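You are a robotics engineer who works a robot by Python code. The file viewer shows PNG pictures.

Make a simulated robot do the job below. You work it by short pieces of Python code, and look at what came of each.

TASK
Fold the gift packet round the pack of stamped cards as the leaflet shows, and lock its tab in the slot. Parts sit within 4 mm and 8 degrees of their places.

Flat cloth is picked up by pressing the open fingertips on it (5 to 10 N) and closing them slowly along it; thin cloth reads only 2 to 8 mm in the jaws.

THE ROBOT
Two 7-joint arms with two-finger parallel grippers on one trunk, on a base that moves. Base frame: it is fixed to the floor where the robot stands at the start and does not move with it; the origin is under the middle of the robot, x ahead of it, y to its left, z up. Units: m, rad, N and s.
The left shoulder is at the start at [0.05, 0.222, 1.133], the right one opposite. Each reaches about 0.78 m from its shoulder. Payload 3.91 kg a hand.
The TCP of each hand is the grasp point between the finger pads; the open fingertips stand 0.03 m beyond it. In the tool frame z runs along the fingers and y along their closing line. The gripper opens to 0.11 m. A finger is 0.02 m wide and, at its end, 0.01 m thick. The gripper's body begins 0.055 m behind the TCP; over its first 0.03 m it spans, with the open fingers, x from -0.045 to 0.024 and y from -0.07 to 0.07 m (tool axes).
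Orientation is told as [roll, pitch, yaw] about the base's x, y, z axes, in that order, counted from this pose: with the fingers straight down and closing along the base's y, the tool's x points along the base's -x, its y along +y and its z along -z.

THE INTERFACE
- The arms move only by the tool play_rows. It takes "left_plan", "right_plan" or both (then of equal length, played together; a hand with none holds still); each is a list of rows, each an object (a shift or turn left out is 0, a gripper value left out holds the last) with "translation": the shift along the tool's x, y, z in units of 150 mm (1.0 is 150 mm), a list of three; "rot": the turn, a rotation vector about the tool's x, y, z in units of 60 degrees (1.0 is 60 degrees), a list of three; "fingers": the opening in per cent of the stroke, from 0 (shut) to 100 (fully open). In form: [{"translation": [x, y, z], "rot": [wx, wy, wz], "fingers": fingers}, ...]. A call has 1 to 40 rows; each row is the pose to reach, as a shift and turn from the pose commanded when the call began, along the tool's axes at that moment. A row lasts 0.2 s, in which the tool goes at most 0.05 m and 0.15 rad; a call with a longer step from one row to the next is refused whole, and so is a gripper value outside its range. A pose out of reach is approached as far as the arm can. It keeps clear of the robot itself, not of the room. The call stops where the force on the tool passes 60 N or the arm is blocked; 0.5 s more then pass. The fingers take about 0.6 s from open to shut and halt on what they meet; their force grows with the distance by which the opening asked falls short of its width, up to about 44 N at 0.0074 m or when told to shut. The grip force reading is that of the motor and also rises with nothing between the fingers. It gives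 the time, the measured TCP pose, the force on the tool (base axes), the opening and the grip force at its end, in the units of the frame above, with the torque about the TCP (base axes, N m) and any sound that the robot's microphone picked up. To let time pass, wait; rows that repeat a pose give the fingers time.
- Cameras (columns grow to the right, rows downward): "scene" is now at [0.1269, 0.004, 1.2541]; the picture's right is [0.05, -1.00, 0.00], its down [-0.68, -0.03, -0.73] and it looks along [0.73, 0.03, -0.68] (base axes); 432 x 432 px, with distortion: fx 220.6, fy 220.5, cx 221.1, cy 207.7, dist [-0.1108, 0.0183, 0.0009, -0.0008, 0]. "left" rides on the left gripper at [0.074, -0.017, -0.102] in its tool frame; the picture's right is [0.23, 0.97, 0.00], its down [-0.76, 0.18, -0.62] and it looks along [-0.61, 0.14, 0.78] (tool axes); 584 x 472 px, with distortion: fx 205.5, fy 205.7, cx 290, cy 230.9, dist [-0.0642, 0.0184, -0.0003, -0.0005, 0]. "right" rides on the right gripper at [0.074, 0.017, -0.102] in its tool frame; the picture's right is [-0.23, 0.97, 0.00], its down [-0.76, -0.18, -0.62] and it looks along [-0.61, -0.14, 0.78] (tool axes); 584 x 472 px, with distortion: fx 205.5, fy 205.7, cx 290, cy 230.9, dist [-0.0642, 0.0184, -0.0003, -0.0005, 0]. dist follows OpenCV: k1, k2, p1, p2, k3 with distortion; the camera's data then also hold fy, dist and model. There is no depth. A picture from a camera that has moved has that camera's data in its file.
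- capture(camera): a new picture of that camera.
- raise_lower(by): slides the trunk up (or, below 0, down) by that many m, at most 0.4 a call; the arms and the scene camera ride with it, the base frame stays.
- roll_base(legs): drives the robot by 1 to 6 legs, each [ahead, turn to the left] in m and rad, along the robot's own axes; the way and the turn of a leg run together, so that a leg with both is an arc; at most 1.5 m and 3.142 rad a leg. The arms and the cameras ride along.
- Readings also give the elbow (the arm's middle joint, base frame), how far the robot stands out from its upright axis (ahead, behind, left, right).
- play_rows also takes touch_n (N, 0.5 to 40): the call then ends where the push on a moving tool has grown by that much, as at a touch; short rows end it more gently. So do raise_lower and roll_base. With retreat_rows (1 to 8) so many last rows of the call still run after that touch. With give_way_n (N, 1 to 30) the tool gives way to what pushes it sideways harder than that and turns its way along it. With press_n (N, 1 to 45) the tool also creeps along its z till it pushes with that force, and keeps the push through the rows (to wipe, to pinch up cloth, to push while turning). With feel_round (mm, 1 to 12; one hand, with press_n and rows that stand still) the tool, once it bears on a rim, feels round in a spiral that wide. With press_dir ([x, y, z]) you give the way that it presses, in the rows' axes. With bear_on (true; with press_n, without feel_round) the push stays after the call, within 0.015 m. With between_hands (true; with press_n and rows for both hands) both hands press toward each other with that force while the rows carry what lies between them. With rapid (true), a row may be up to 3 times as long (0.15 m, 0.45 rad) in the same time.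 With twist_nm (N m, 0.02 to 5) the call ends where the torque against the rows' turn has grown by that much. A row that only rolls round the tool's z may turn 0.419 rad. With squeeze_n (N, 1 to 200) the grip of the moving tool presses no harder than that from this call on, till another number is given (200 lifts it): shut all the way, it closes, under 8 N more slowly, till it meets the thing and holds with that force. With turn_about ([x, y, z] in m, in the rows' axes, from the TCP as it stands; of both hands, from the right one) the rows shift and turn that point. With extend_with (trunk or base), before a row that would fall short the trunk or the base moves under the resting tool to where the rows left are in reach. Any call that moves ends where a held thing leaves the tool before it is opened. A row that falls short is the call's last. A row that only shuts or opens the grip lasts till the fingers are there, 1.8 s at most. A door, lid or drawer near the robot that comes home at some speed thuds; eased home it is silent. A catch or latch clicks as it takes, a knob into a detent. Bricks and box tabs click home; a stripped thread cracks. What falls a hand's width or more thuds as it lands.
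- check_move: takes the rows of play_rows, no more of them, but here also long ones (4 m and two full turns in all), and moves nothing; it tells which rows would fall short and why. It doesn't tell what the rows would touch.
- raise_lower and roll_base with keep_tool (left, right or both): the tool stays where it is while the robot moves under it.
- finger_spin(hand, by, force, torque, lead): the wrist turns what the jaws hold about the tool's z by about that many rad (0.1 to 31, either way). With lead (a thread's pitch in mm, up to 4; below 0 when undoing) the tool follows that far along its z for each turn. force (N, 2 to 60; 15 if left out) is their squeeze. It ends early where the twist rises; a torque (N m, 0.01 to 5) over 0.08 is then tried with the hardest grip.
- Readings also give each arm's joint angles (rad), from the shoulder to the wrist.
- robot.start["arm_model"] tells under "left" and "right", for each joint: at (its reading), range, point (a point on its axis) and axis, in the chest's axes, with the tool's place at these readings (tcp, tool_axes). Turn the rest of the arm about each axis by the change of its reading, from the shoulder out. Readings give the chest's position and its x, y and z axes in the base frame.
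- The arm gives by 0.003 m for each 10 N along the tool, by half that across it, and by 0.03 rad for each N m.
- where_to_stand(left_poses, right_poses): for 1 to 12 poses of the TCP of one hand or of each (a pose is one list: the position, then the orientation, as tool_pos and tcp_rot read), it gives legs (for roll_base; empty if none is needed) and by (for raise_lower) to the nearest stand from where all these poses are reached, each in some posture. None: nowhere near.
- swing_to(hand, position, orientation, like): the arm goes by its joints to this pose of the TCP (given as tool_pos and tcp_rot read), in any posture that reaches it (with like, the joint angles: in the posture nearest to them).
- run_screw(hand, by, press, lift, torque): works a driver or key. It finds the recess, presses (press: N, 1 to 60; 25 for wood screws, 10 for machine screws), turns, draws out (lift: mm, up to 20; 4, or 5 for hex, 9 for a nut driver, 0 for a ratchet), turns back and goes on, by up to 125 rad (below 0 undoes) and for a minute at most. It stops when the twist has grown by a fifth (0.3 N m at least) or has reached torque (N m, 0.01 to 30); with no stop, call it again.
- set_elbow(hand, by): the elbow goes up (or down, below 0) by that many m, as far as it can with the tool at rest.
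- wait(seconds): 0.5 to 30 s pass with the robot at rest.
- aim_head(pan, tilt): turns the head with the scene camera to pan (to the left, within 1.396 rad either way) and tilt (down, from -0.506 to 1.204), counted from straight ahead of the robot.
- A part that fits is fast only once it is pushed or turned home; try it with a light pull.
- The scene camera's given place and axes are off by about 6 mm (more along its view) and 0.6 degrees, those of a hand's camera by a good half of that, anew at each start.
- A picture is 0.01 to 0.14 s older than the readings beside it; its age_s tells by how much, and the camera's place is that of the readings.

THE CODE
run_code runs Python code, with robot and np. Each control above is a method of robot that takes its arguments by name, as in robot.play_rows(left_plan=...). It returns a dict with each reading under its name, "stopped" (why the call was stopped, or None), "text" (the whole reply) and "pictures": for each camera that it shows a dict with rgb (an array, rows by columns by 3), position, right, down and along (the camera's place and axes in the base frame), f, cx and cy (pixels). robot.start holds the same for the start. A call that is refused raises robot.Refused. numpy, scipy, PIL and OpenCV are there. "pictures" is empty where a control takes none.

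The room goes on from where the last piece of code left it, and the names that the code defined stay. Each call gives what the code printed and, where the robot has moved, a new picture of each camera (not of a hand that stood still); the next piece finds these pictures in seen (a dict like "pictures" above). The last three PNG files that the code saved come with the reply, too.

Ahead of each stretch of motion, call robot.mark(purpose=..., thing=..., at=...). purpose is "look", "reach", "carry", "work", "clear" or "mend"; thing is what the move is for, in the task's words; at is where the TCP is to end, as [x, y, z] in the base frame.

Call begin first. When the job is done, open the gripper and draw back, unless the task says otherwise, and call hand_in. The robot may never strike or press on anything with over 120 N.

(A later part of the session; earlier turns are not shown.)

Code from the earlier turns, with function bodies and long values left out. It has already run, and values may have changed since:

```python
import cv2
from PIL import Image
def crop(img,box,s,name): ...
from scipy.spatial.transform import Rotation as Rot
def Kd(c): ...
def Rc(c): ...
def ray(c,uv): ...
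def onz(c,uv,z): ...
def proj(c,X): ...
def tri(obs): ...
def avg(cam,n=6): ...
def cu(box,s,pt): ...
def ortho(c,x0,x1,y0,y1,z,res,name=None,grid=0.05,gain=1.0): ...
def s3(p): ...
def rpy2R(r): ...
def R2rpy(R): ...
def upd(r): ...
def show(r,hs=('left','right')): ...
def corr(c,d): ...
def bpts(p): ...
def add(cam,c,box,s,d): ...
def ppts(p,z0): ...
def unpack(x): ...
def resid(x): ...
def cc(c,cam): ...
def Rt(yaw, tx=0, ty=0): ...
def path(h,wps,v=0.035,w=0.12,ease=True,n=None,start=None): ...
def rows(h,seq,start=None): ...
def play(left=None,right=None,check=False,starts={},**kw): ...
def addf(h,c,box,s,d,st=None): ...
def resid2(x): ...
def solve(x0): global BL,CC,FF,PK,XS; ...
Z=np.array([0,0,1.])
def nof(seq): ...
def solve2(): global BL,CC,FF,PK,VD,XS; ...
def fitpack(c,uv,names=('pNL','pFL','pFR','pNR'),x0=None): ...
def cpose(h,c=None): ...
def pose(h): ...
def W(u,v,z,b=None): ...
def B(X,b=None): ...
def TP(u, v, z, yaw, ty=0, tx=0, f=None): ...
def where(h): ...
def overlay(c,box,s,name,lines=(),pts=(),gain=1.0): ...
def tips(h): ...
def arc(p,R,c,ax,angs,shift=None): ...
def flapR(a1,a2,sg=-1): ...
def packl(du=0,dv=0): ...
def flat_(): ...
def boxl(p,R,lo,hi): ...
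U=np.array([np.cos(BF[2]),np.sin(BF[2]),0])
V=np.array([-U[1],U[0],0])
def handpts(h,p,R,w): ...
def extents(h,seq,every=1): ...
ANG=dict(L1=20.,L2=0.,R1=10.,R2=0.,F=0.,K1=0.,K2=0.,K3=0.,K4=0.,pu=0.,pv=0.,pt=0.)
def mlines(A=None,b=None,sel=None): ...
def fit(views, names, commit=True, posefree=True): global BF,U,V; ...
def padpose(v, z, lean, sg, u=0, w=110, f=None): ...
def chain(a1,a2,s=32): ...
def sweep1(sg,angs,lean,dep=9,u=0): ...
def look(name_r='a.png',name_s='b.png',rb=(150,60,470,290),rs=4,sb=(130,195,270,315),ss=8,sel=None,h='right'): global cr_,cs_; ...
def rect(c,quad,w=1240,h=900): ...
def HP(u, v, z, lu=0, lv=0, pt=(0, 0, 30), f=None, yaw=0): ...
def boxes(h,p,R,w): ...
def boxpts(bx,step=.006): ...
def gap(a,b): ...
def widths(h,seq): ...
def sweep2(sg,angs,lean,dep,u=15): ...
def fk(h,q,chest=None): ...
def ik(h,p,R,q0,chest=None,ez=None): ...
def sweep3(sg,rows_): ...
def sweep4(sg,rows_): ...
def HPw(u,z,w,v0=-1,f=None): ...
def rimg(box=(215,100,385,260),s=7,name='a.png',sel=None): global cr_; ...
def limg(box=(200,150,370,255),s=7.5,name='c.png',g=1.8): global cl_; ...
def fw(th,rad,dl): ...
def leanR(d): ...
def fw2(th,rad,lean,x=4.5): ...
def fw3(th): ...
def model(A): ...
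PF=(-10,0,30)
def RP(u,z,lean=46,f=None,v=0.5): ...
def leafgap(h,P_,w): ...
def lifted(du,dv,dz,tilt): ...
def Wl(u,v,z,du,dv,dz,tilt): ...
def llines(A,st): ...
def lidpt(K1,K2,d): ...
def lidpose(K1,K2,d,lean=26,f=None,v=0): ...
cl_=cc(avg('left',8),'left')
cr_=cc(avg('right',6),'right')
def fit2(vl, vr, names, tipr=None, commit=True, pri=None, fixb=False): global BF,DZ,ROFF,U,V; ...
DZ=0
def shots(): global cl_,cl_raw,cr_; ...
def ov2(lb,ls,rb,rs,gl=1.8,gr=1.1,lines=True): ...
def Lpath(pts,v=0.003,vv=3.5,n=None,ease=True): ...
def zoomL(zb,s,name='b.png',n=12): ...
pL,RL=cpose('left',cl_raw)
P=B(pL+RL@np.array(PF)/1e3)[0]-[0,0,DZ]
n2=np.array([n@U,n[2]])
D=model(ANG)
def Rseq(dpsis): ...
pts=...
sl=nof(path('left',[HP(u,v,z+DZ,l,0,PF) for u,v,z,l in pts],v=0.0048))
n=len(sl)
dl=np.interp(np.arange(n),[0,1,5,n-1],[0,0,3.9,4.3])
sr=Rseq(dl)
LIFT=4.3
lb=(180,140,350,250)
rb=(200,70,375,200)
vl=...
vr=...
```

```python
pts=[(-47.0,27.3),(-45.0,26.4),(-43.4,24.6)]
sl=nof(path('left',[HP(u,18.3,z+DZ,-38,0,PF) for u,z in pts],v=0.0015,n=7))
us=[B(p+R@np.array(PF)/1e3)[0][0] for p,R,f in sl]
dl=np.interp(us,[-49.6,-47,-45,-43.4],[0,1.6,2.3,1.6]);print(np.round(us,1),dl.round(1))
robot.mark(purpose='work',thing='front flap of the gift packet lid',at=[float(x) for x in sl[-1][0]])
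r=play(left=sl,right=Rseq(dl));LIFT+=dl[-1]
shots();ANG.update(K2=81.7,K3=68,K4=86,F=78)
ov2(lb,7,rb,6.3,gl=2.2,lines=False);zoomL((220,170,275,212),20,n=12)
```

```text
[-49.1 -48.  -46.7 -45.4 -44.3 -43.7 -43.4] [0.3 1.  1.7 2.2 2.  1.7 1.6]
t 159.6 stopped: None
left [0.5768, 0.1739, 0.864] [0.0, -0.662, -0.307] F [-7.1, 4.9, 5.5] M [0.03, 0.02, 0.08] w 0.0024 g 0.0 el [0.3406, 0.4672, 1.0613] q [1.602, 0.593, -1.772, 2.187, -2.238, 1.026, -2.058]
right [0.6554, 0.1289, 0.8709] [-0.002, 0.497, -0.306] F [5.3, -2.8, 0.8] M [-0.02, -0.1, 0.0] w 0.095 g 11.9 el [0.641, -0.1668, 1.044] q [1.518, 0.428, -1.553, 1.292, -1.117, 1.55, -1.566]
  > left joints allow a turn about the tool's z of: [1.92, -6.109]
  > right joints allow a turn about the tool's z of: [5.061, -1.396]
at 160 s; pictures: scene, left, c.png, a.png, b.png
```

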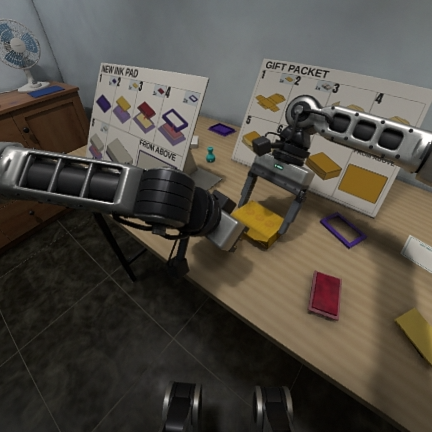

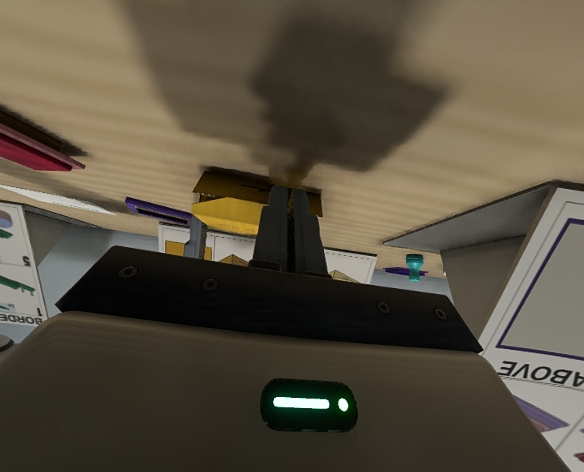

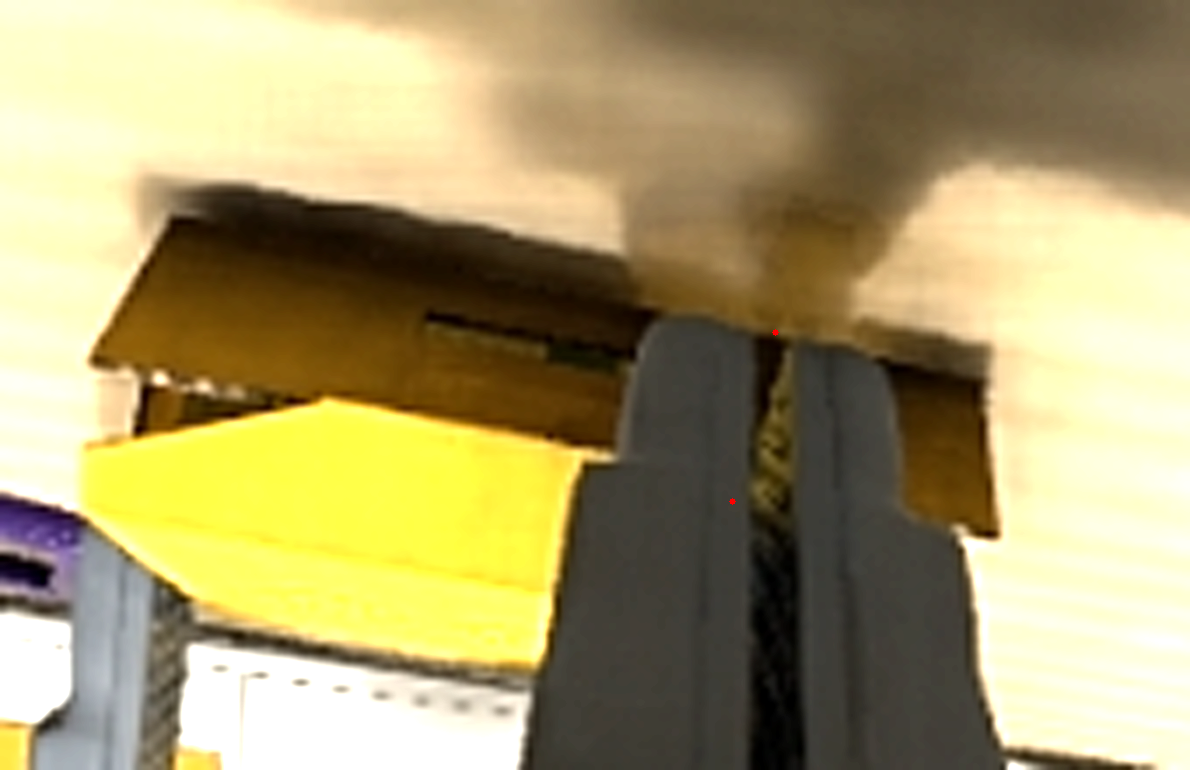

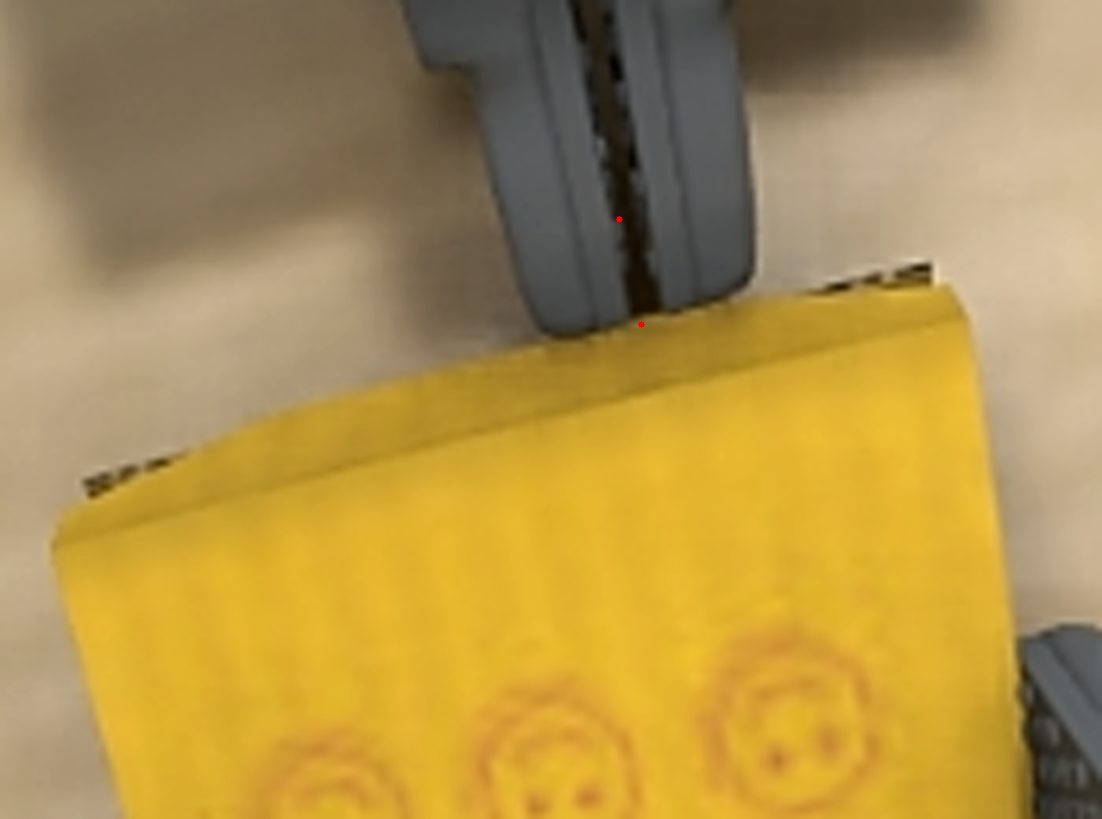

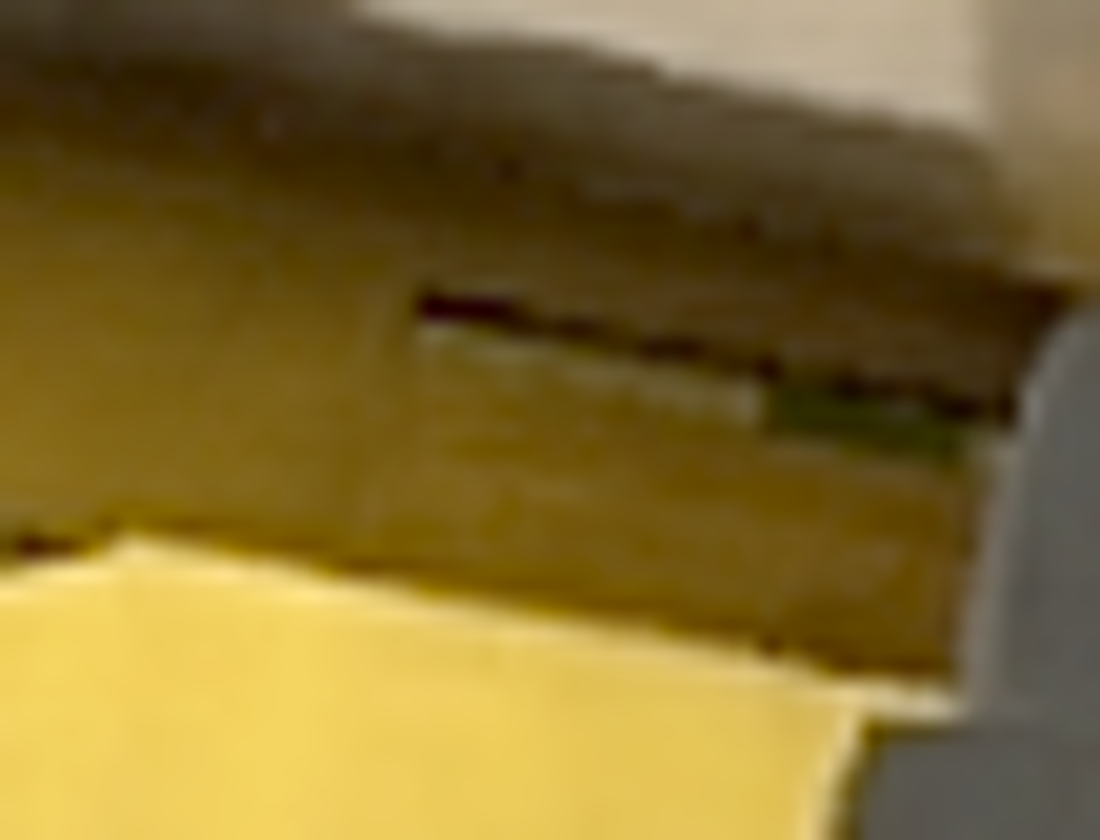

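```python
ANG.update(K2=81.7,K3=55,K4=90,F=68)
vl=(cl_,lb,7,{'eR':(171,217),'eL':(982,380),'fR':(88,362),'fL':(1001,539),'mR':(82,447),'nR':(326,398),'s0R':(427,315),'s1R':(421,334)})
vr=(cr_,rb,6.3,{'fR':(84,483),'fL':(930,265),'mR':(62,516),'mL':(947,285),'nR':(272,416),'lR':(53,547),'lL':(969,317)})
s=fit2(vl,vr,['F','K1','K2','K3'],tipr=[(632,321),(661,313)],pri={'K1':1})
ov2(lb,7,rb,6.3,gl=2.2)
F=np.array(r['left_contact_force']);print(F@U,F@V,F[2]);F=np.array(r['right_contact_force']);print(F@U,F@V,F[2])
```

```text
shift [ 1.6 -0.3  0. ] sd [0.4 0.2] dz -1.4+-0.2 turn 0.1 {'F': '63.3+-0.9', 'K1': '94.6+-0.8', 'K2': '79.4+-0.9', 'K3': '54.8+-1.5'} roff [-2.2  4.   0.4  0.4 -0.3  0.4] w 3.2 rms 0.83
{'kL': [32.1, 29.7], 'lL': [-36.9, 36.9], 'nL': [-48.3, 23.9], 'yL': [-42.9, 19.2], 'fL': [-46.5, 24.3], 's0L': [-38.2, 7.9], 's1L': [-40.0, 11.4]}
PF in packet frame [-47.3  18.6  26.2]
-8.257866825160695 2.495523091039315 5.5
5.902166045369943 -1.0461529395275484 0.8
at 160 s; pictures: c.png, a.png
```

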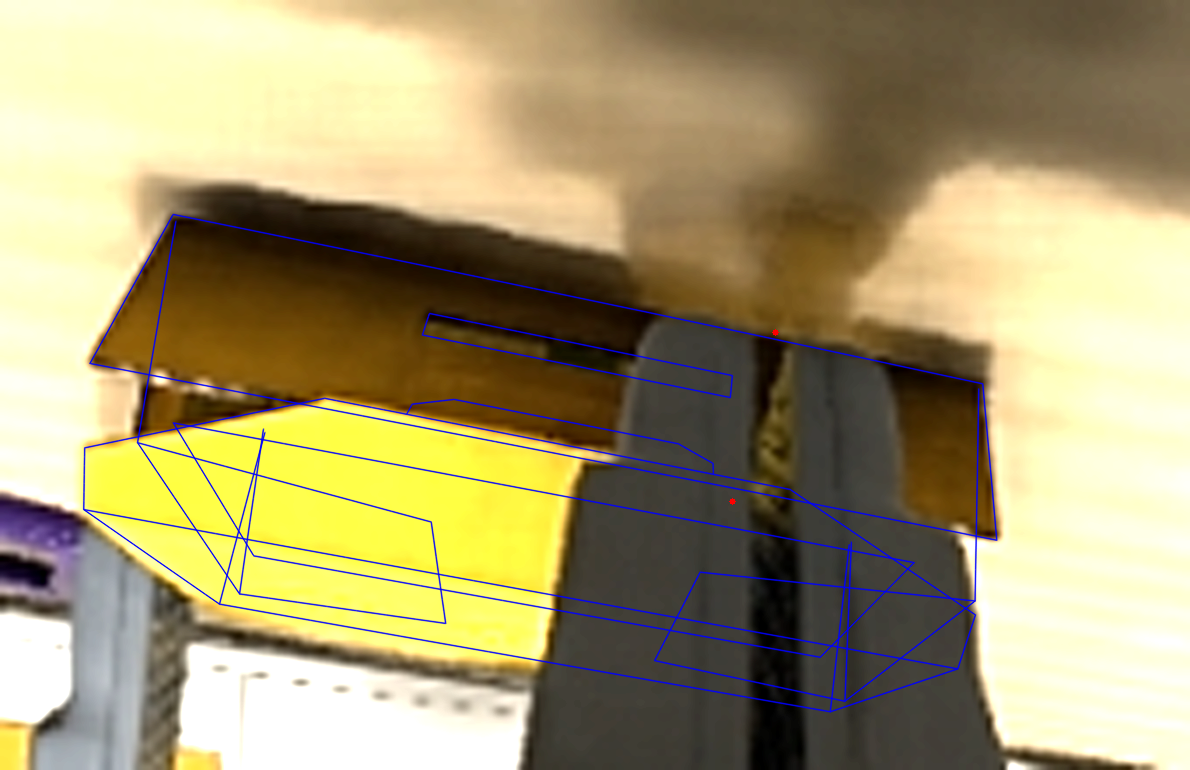

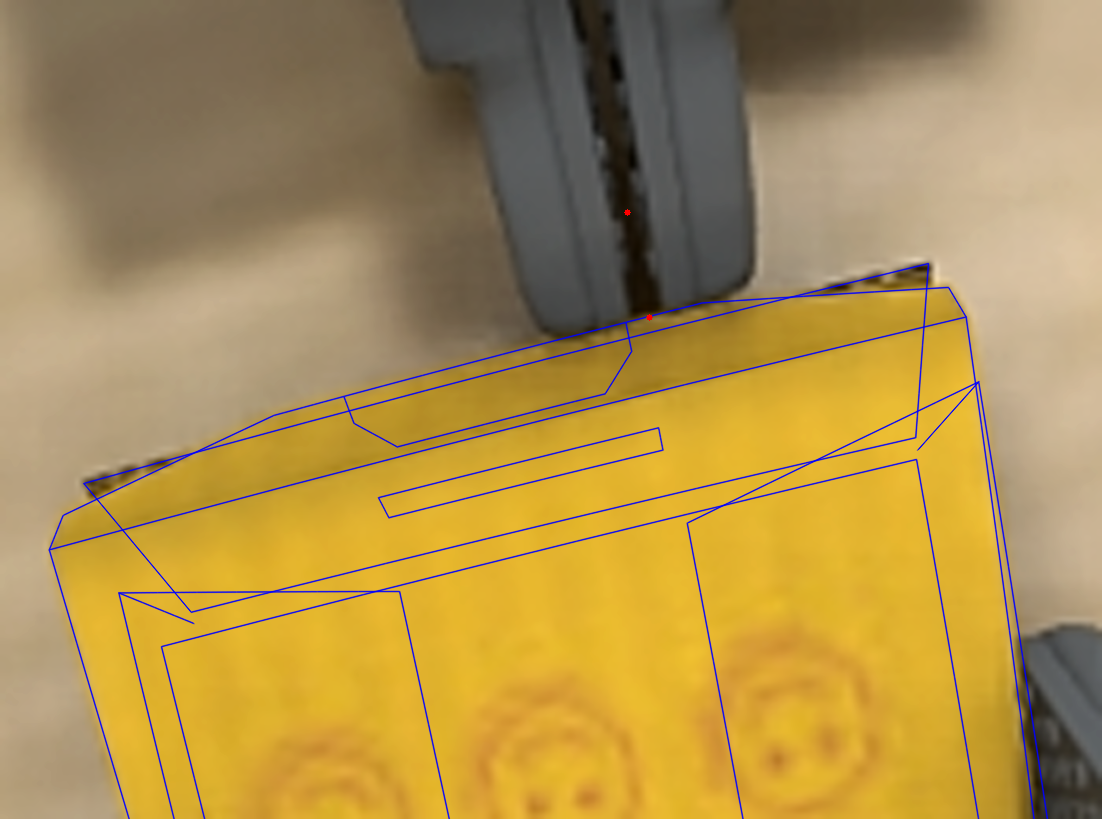

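```python
from scipy.optimize import brentq
def state(phi,z3,u3=-36.5,k4set=90,mu=0.0,t=0.9):
    rad=np.radians;K=np.array([u3,z3]);N=K+17.3*np.array([-np.cos(rad(phi)),-np.sin(rad(phi))]);Bs=np.array([-34.5,.5])
    def geo(k4):
        d=rad(phi+k4);Y=N+7.1*np.array([-np.cos(d),-np.sin(d)]);q=Y-Bs;L=np.linalg.norm(q)
        a=np.degrees(np.arctan2(q[1],-q[0])+np.arcsin(t*.8/L));return Y,L,a
    def res(k4):
        Y,L,a=geo(k4);Nf=max(0,a-59.5)*3/L;b=rad(phi+k4+a-180)
        return (k4set-k4)-Nf*7.1*(np.cos(b)-mu*np.sin(b))
    k4=brentq(res,30,125);Y,L,a=geo(k4);a=max(a,59.5)
    T=Bs+26.7*np.array([-np.cos(rad(a)),np.sin(rad(a))])+t/2*np.array([-np.sin(rad(a)),-np.cos(rad(a))])
    n=np.array([np.sin(rad(phi)),-np.cos(rad(phi))]);cl=(T-K)@n-t/2
    return k4,a,L,cl
for phi in(45,50,55,60,65,70,74):
    print(phi,' | '.join('z%d k4=%.0f a=%.0f s=%.1f cl=%.1f'%((z,)+state(phi,z)) for z in(30,33,36,38,40,42)))
```

```text
45 z30 k4=90 a=60 s=15.3 cl=-4.1 | z33 k4=89 a=61 s=17.8 cl=-1.9 | z36 k4=86 a=64 s=20.3 cl=0.6 | z38 k4=84 a=66 s=22.0 cl=2.3 | z40 k4=83 a=67 s=23.8 cl=4.0 | z42 k4=83 a=69 s=25.6 cl=5.7
50 z30 k4=90 a=60 s=14.0 cl=-5.3 | z33 k4=86 a=63 s=16.4 cl=-2.8 | z36 k4=83 a=66 s=19.0 cl=-0.2 | z38 k4=82 a=68 s=20.7 cl=1.4 | z40 k4=81 a=70 s=22.5 cl=3.1 | z42 k4=80 a=71 s=24.4 cl=4.7
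55 z30 k4=85 a=62 s=12.6 cl=-5.8 | z33 k4=82 a=66 s=15.1 cl=-3.3 | z36 k4=79 a=69 s=17.7 cl=-0.8 | z38 k4=79 a=71 s=19.5 cl=0.8 | z40 k4=78 a=73 s=21.4 cl=2.4 | z42 k4=78 a=74 s=23.2 cl=4.0
60 z30 k4=79 a=66 s=11.2 cl=-5.9 | z33 k4=76 a=69 s=13.8 cl=-3.4 | z36 k4=75 a=73 s=16.5 cl=-0.9 | z38 k4=75 a=74 s=18.4 cl=0.6 | z40 k4=75 a=76 s=20.3 cl=2.2 | z42 k4=76 a=77 s=22.3 cl=3.6
65 z30 k4=71 a=69 s=9.8 cl=-5.7 | z33 k4=70 a=73 s=12.5 cl=-3.1 | z36 k4=70 a=76 s=15.4 cl=-0.6 | z38 k4=71 a=78 s=17.4 cl=0.9 | z40 k4=72 a=80 s=19.4 cl=2.3 | z42 k4=73 a=81 s=21.5 cl=3.7
70 z30 k4=61 a=72 s=8.5 cl=-5.2 | z33 k4=61 a=77 s=11.4 cl=-2.4 | z36 k4=64 a=81 s=14.5 cl=0.2 | z38 k4=67 a=83 s=16.6 cl=1.7 | z40 k4=70 a=85 s=18.8 cl=3.1 | z42 k4=72 a=86 s=21.0 cl=4.2
74 z30 k4=51 a=74 s=7.5 cl=-4.8 | z33 k4=53 a=80 s=10.5 cl=-1.7 | z36 k4=59 a=85 s=13.8 cl=1.3 | z38 k4=65 a=87 s=16.2 cl=2.9 | z40 k4=70 a=89 s=18.7 cl=4.1 | z42 k4=73 a=90 s=21.1 cl=5.0
at 160 s; pictures: none, as the robot has not moved
```

```python
def Lrel(incs):
    p,R=pose('left');return [(p+(U*a+Z*b)/1e3,R,None) for a,b in incs]
inc=[(-.3,.8),(-.4,1.9),(-.2,2.6),(.5,2.5),(1.4,1.9),(2.3,1.4),(2.7,1.2)]
dl=[.7,1.9,3.0,3.3,3.3,3.3,3.3]
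sl=Lrel(inc)
robot.mark(purpose='work',thing='front flap of the gift packet lid',at=[float(x) for x in sl[-1][0]])
r=play(left=sl,right=Rseq(dl));LIFT+=dl[-1]
for h in('left','right'):F=np.array(r[h+'_contact_force']);print(h,round(F@U,1),round(F@V,1),F[2])
shots();ANG.update(K2=78.5,K3=76,K4=72,F=82)
ov2(lb,7,rb,6.3,gl=2.0,lines=False);zoomL((220,170,275,212),20,n=12)
```

```text
t 161.3 stopped: None
left [0.581, 0.1728, 0.8636] [0.0, -0.662, -0.309] F [-3.5, 1.7, 2.0] M [-0.01, 0.0, 0.01] w 0.0024 g 0.3 el [0.342, 0.4625, 1.0649] q [1.602, 0.583, -1.77, 2.169, -2.231, 1.023, -2.065]
right [0.6562, 0.1292, 0.8706] [-0.001, 0.538, -0.306] F [2.4, -2.0, -0.5] M [-0.05, -0.08, 0.01] w 0.095 g 12.2 el [0.6416, -0.1682, 1.0397] q [1.506, 0.426, -1.541, 1.265, -1.089, 1.564, -1.587]
  > left joints allow a turn about the tool's z of: [1.92, -6.109]
  > right joints allow a turn about the tool's z of: [5.061, -1.396]
left -3.9 0.5 2.0
right 2.9 -1.2 -0.5
at 161 s; pictures: scene, left, c.png, a.png, b.png
```

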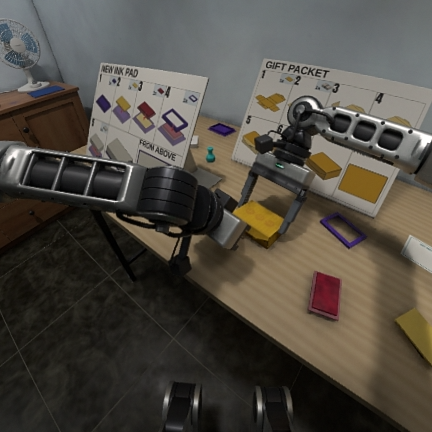

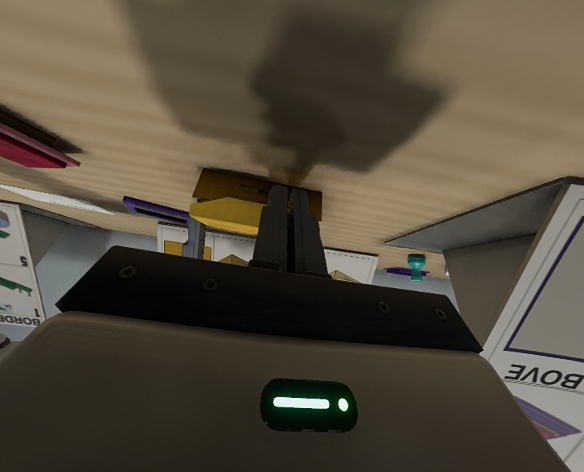

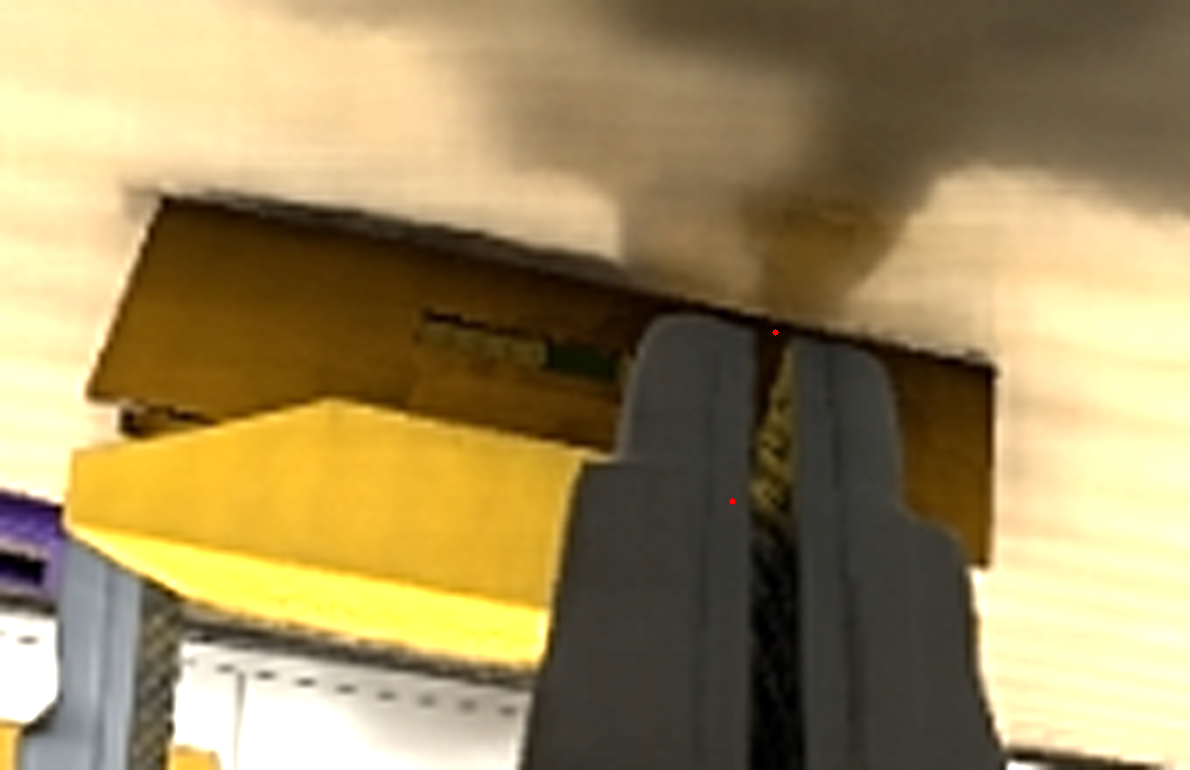

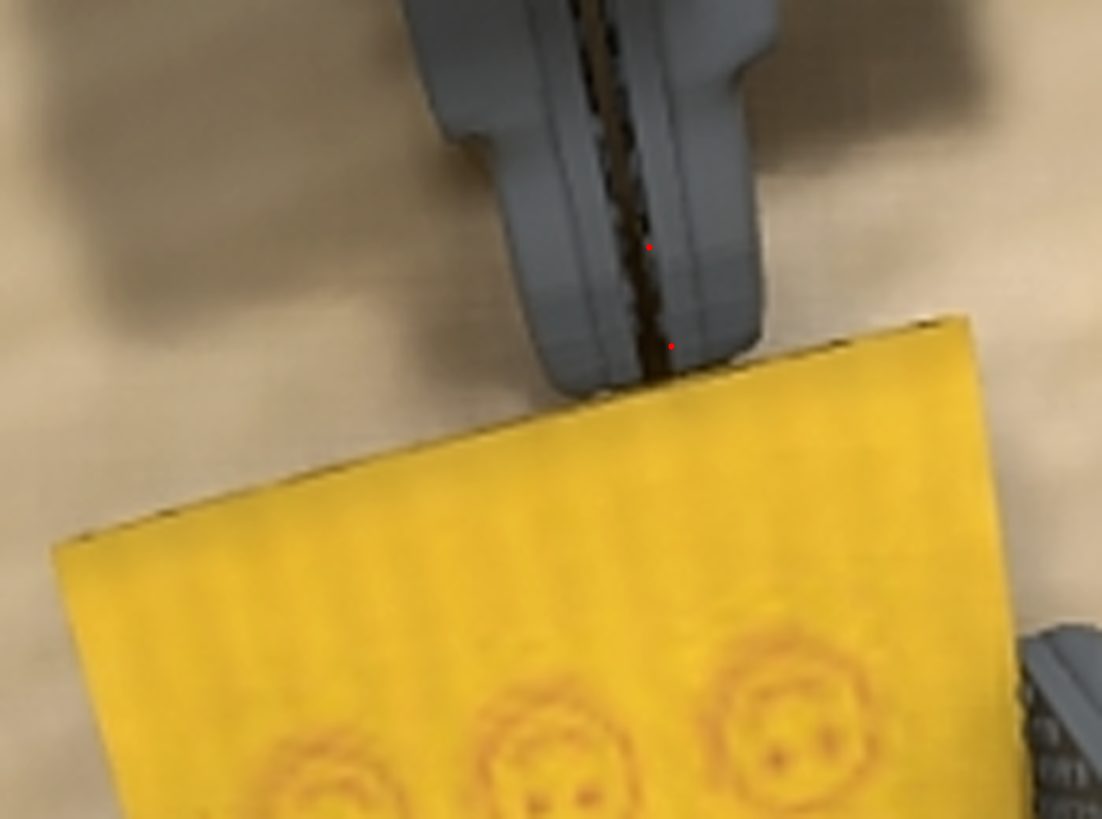

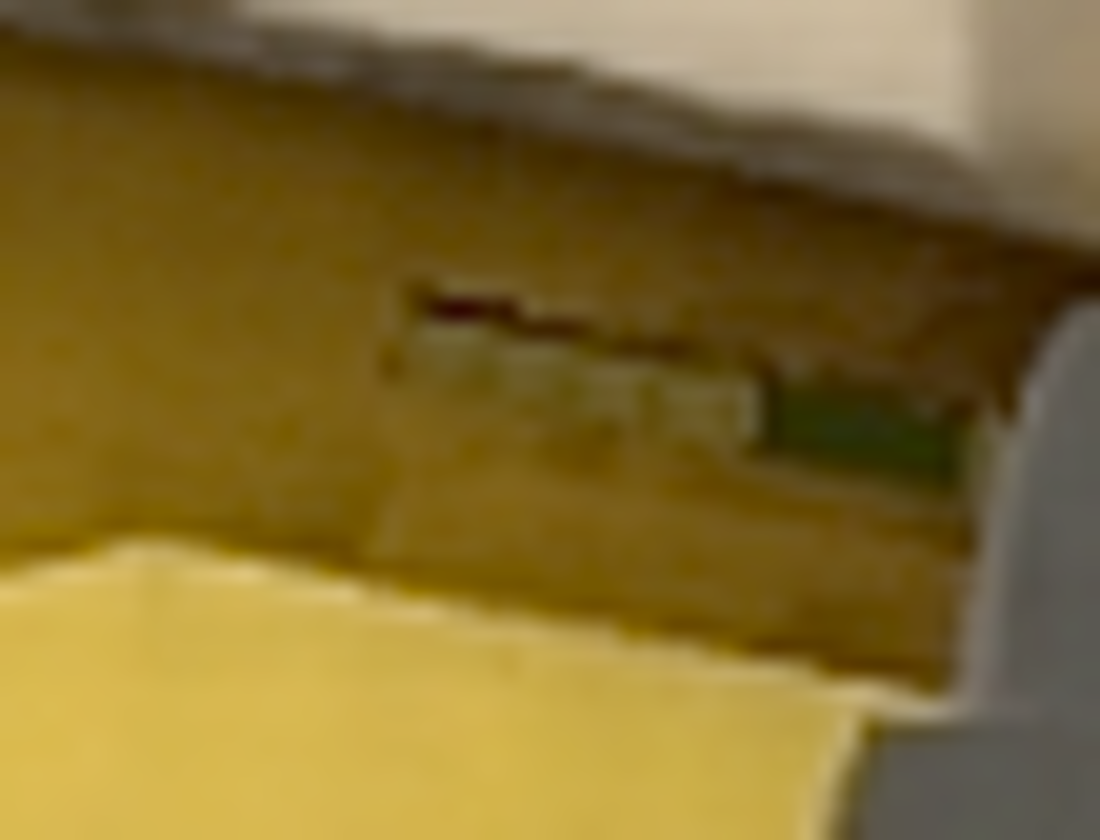

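```python
vl=(cl_,lb,7,{'eR':(162,196),'eL':(997,369),'fR':(84,400),'fL':(989,569),'mR':(71,453),'lR':(63,523),'nR':(326,398),'s0R':(423,314),'s1R':(416,342)})
vr=(cr_,rb,6.3,{'lR':(52,547),'lL':(969,316)})
s=fit2(vl,vr,['F','K1','K2','K3'],tipr=[(644,384),(672,376)],pri={'K1':1})
print('phi',ANG['K1']+ANG['K2']+ANG['K3']-180)
ov2(lb,7,rb,6.3,gl=2.0)
c=cc(avg('left',24),'left');zb=(228,178,272,210)
im=c['rgb'][zb[1]:zb[3],zb[0]:zb[2]].astype(float)[...,:2].mean(2);im=np.clip((im-30)/(62-30),0,1)*255
im=cv2.resize(im.astype(np.uint8),None,fx=24,fy=24,interpolation=cv2.INTER_CUBIC);im=np.dstack([im]*3).copy()
for k4,col in[(60,(255,0,0)),(75,(0,255,0)),(90,(0,0,255))]:
    D=model(dict(ANG,K4=k4));q=(proj(c,[W(*D[k])+Z*DZ*1e-3 for k in['oR','xR','yR','yL']])-zb[:2]+.5)*24-.5
    for p in list(q[:3])+[(q[2]+q[3])/2]: cv2.circle(im,(int(p[0]),int(p[1])),4,col,-1)
Image.fromarray(im).save('b.png')
```

```text
shift [-2.   1.7  0. ] sd [0.4 0.2] dz 0.2+-0.2 turn 0.2 {'F': '79.4+-1.1', 'K1': '94.2+-0.8', 'K2': '77.9+-0.9', 'K3': '77.2+-4.9'} roff [-0.4  1.5 -1.3 -0.   0.  -0.2] w 3.3 rms 0.58
{'kL': [32.3, 29.7], 'lL': [-36.4, 39.2], 'nL': [-42.5, 23.0], 'yL': [-37.0, 18.5], 'fL': [-39.4, 26.7], 's0L': [-36.0, 8.7], 's1L': [-36.7, 12.5]}
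PF in packet frame [-41.8  18.6  25.4]
phi 69.42011086134852
at 161 s; pictures: c.png, a.png, b.png
```

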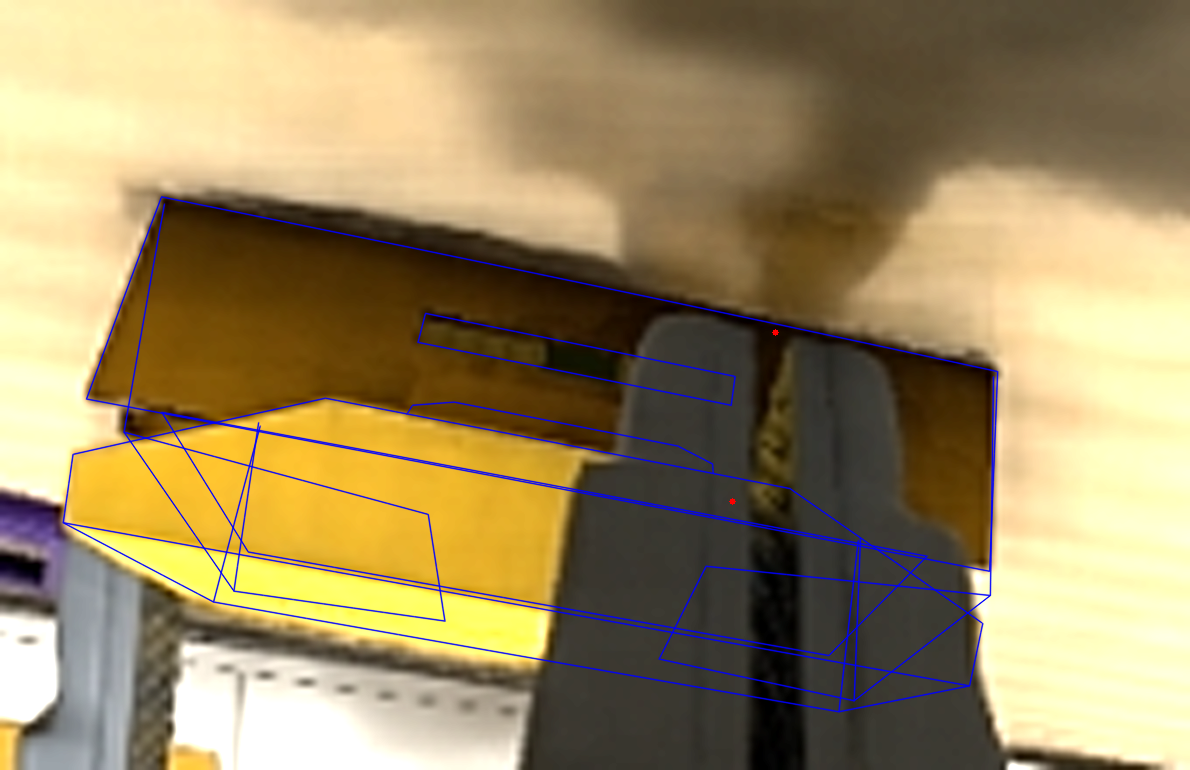

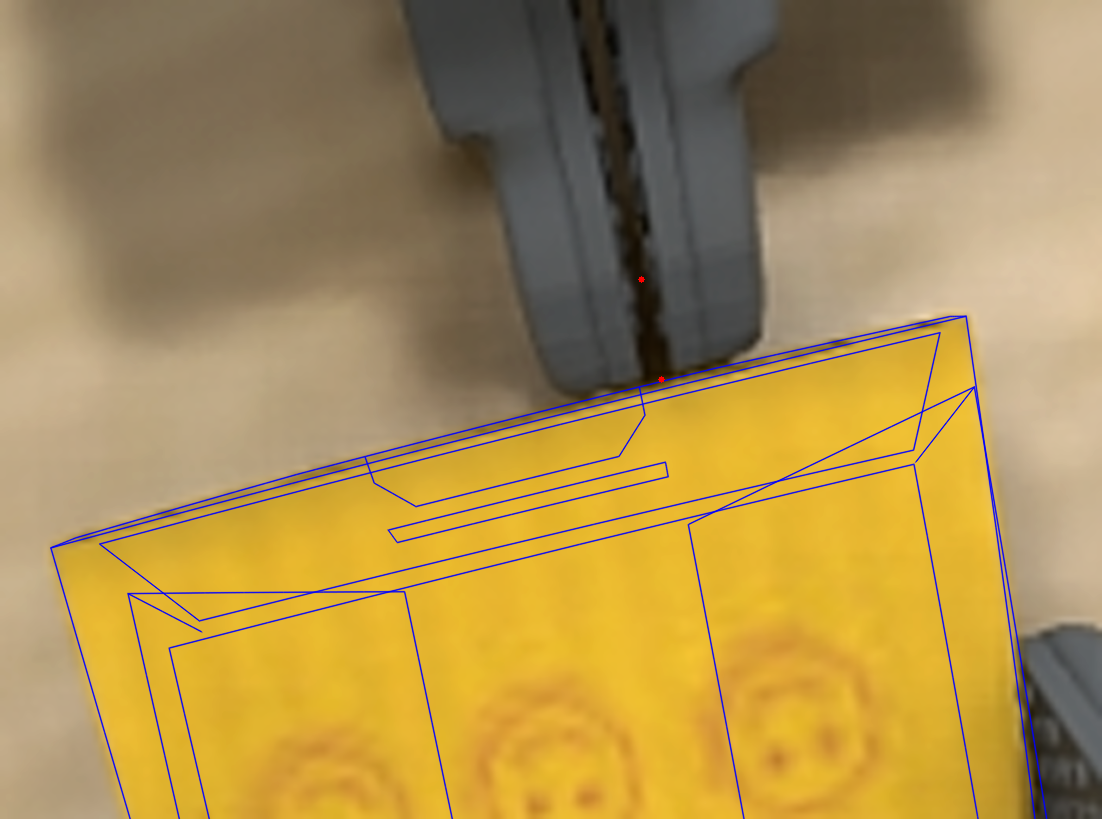

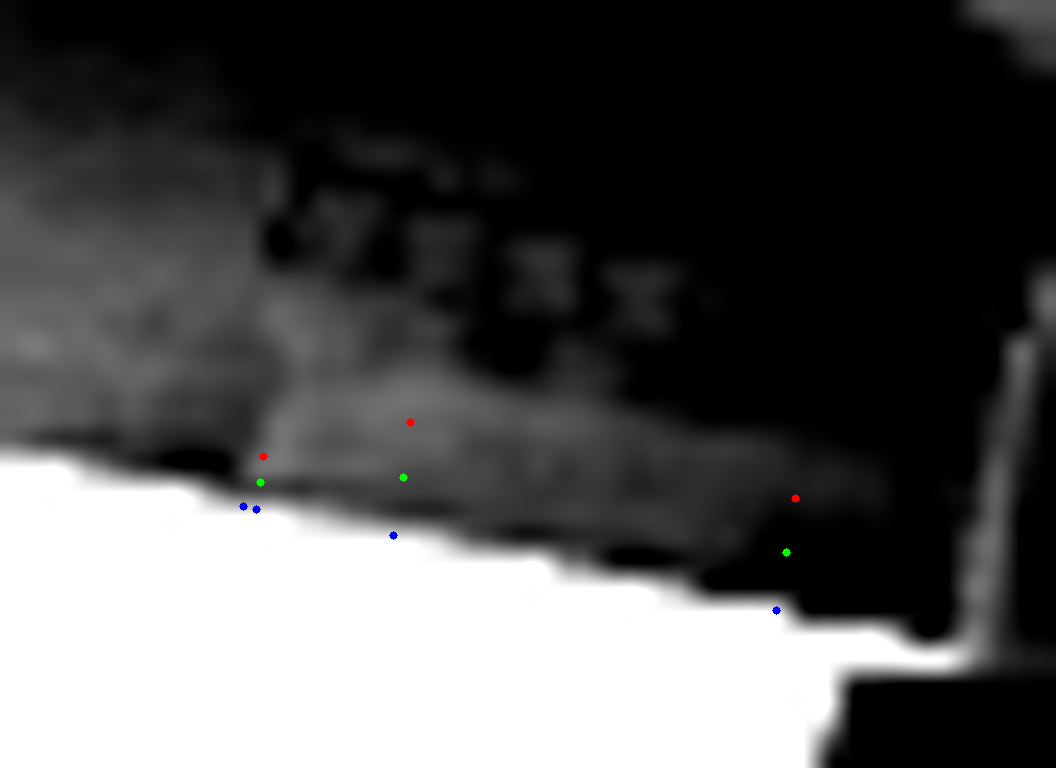

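```python
sp=np.array([.4,.8,1,1,1,1,.8,.4]);S_=np.cumsum(sp)/sp.sum()
sl=Lrel([(0.5*s,-7.4*s) for s in S_]);dl=-7.8*S_
robot.mark(purpose='work',thing='tab into the slot',at=[float(x) for x in sl[-1][0]])
r=play(left=sl,right=Rseq(dl));LIFT+=dl[-1]
for h in('left','right'):F=np.array(r[h+'_contact_force']);print(h,round(F@U,1),round(F@V,1),F[2])
shots();ANG.update(K2=84.5,K3=74,K4=72,F=84)
ov2(lb,7,rb,6.3,gl=2.0,lines=False);zoomL((220,170,275,212),20,n=16)
```

```text
t 163.2 stopped: None
left [0.5828, 0.1723, 0.8555] [-0.002, -0.662, -0.309] F [-3.1, 0.1, 0.1] M [-0.01, 0.02, 0.0] w 0.0024 g 0.1 el [0.3443, 0.4595, 1.0619] q [1.56, 0.576, -1.792, 2.152, -2.29, 1.002, -2.054]
right [0.6535, 0.13, 0.8697] [0.001, 0.438, -0.305] F [2.2, -1.4, 0.6] M [-0.03, 0.0, 0.01] w 0.095 g 12.3 el [0.6417, -0.1668, 1.0507] q [1.515, 0.428, -1.571, 1.335, -1.176, 1.517, -1.532]
  > left joints allow a turn about the tool's z of: [1.92, -6.109]
  > right joints allow a turn about the tool's z of: [4.887, -1.396]
left -3.0 -0.8 0.1
right 2.5 -0.7 0.6
at 163 s; pictures: scene, right, left, c.png, a.png, b.png
```

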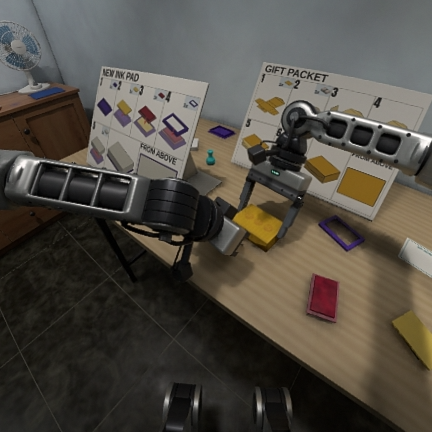

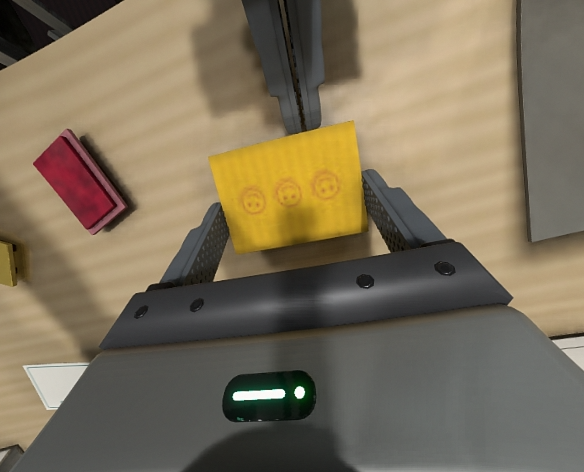

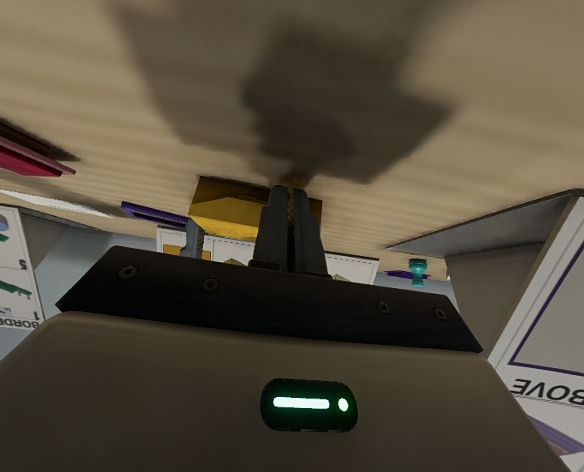

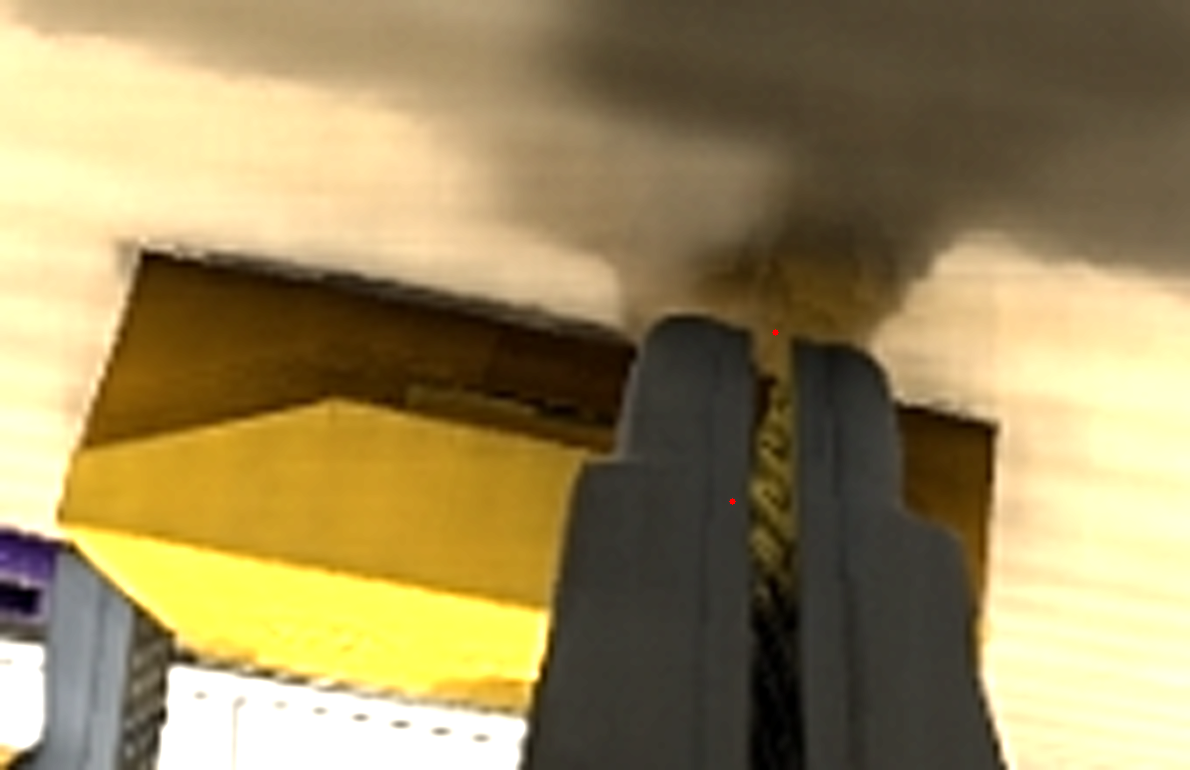

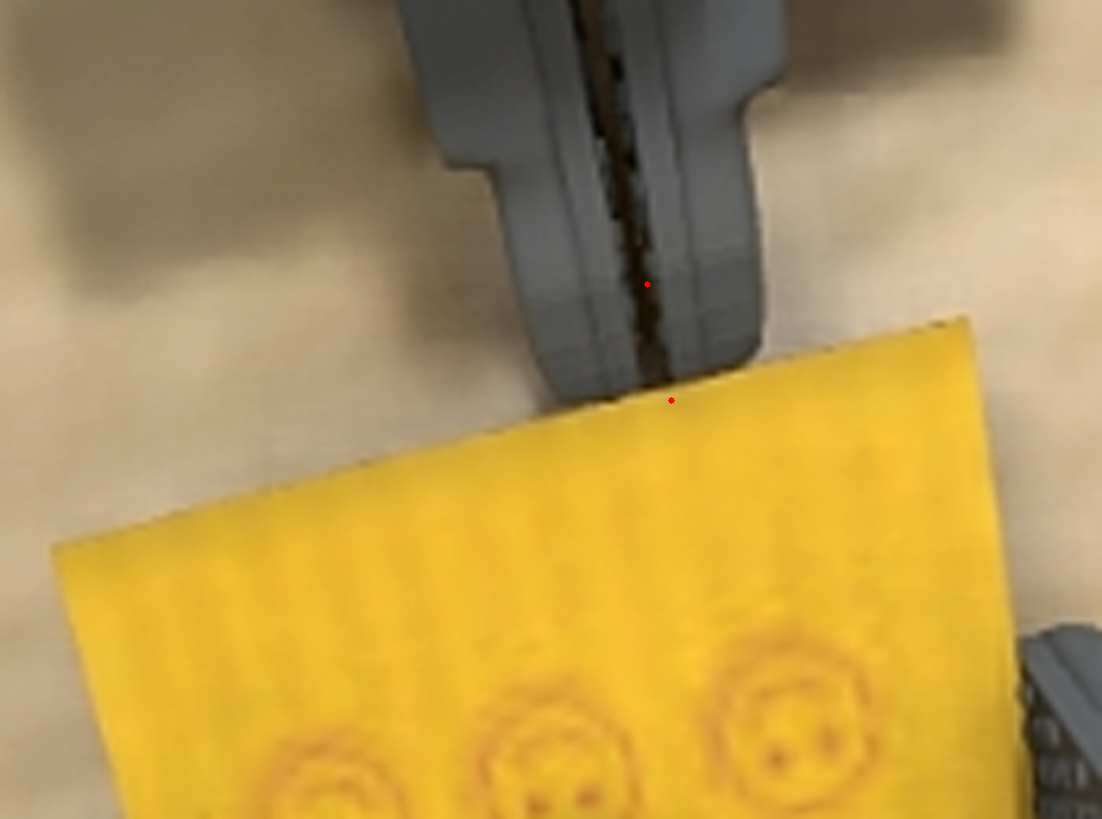

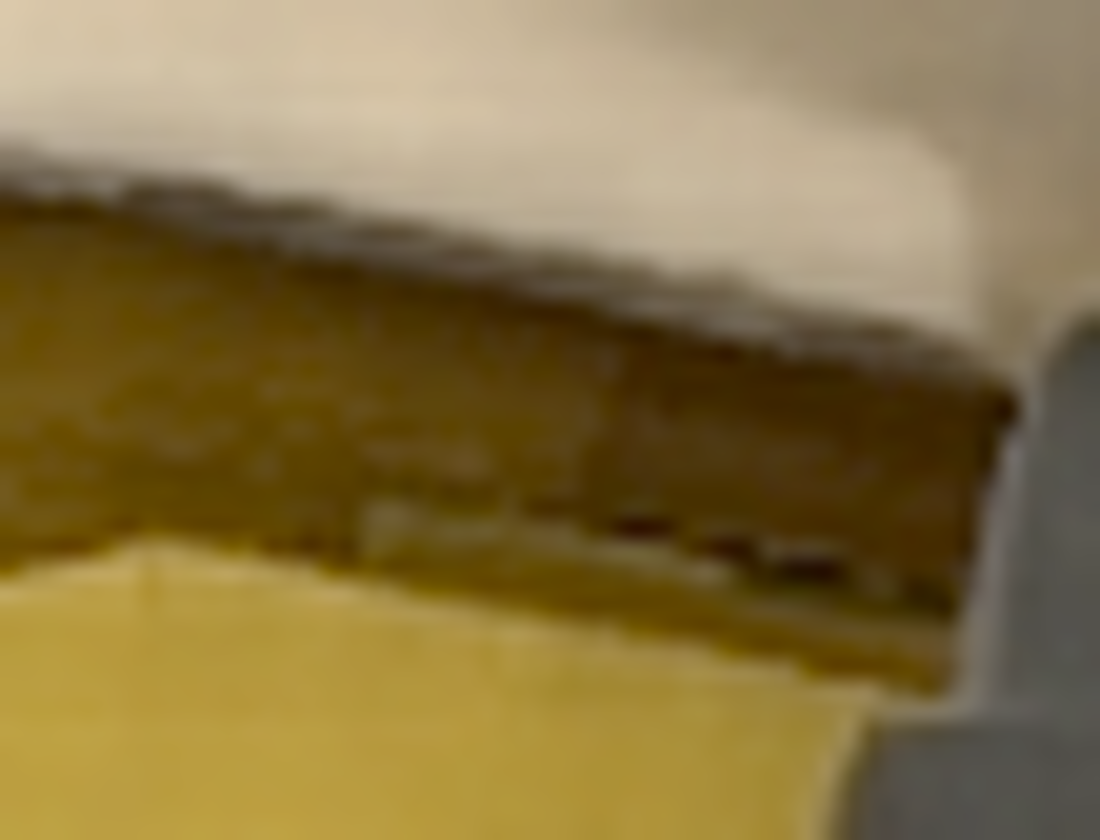

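```python
vl=(cl_,lb,7,{'eR':(140,251),'eL':(998,425),'mR':(72,453),'lR':(57,520),'nR':(330,397),'s0R':(410,385)})
vr=(cr_,rb,6.3,{'lR':(52,548),'lL':(968,316)})
s=fit2(vl,vr,['F','K1','K2','K3'],tipr=[(645,392),(673,384)],pri={'K1':1,'F':2})
print('phi',ANG['K1']+ANG['K2']+ANG['K3']-180)
ov2(lb,7,rb,6.3,gl=2.0)
c=cc(avg('left',30),'left');zb=(228,184,272,212)
im=c['rgb'][zb[1]:zb[3],zb[0]:zb[2]].astype(float);im=np.clip((im-[15,10,0])/np.array([55,45,28]),0,1)*255
im=cv2.resize(im.astype(np.uint8),None,fx=26,fy=26,interpolation=cv2.INTER_CUBIC).copy()
for k4,col in[(45,(255,0,0)),(60,(0,255,0)),(75,(0,0,255))]:
    D=model(dict(ANG,K4=k4));q=(proj(c,[W(*D[k])+Z*DZ*1e-3 for k in['oR','xR','yR','yL']])-zb[:2]+.5)*26-.5
    print(k4,np.round(D['yR'],1))
    for p in list(q[:3])+[(q[2]+q[3])/2]: cv2.circle(im,(int(p[0]),int(p[1])),4,col,-1)
q=(proj(c,[W(*D[k])+Z*DZ*1e-3 for k in['s0R','s1R','s0L','s1L']])-zb[:2]+.5)*26-.5
for p in [q[0],q[1],(q[0]+q[2])/2,(q[1]+q[3])/2]: cv2.circle(im,(int(p[0]),int(p[1])),4,(255,0,255),-1)
Image.fromarray(im).save('b.png')
```

```text
shift [ 0.3 -0.   0. ] sd [0.5 0.3] dz -0.9+-0.4 turn -0.2 {'F': '85.1+-2.4', 'K1': '93.6+-1.0', 'K2': '84.8+-1.2', 'K3': '81.0+-4.1'} roff [-1.5  1.2  0.1  0.2  0.2  0.4] w 3.2 rms 0.79
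{'kL': [32.7, 29.7], 'lL': [-36.7, 31.7], 'nL': [-39.9, 14.7], 'yL': [-33.7, 11.3], 'fL': [-36.8, 27.1], 's0L': [-35.2, 8.8], 's1L': [-35.5, 12.7]}
PF in packet frame [-39.9  18.3  17.3]
phi 79.38663194970661
45 [-35.9 -12.2   8.8]
60 [-34.5 -12.2  10.1]
75 [-33.5 -12.2  11.6]
at 163 s; pictures: c.png, a.png, b.png
```

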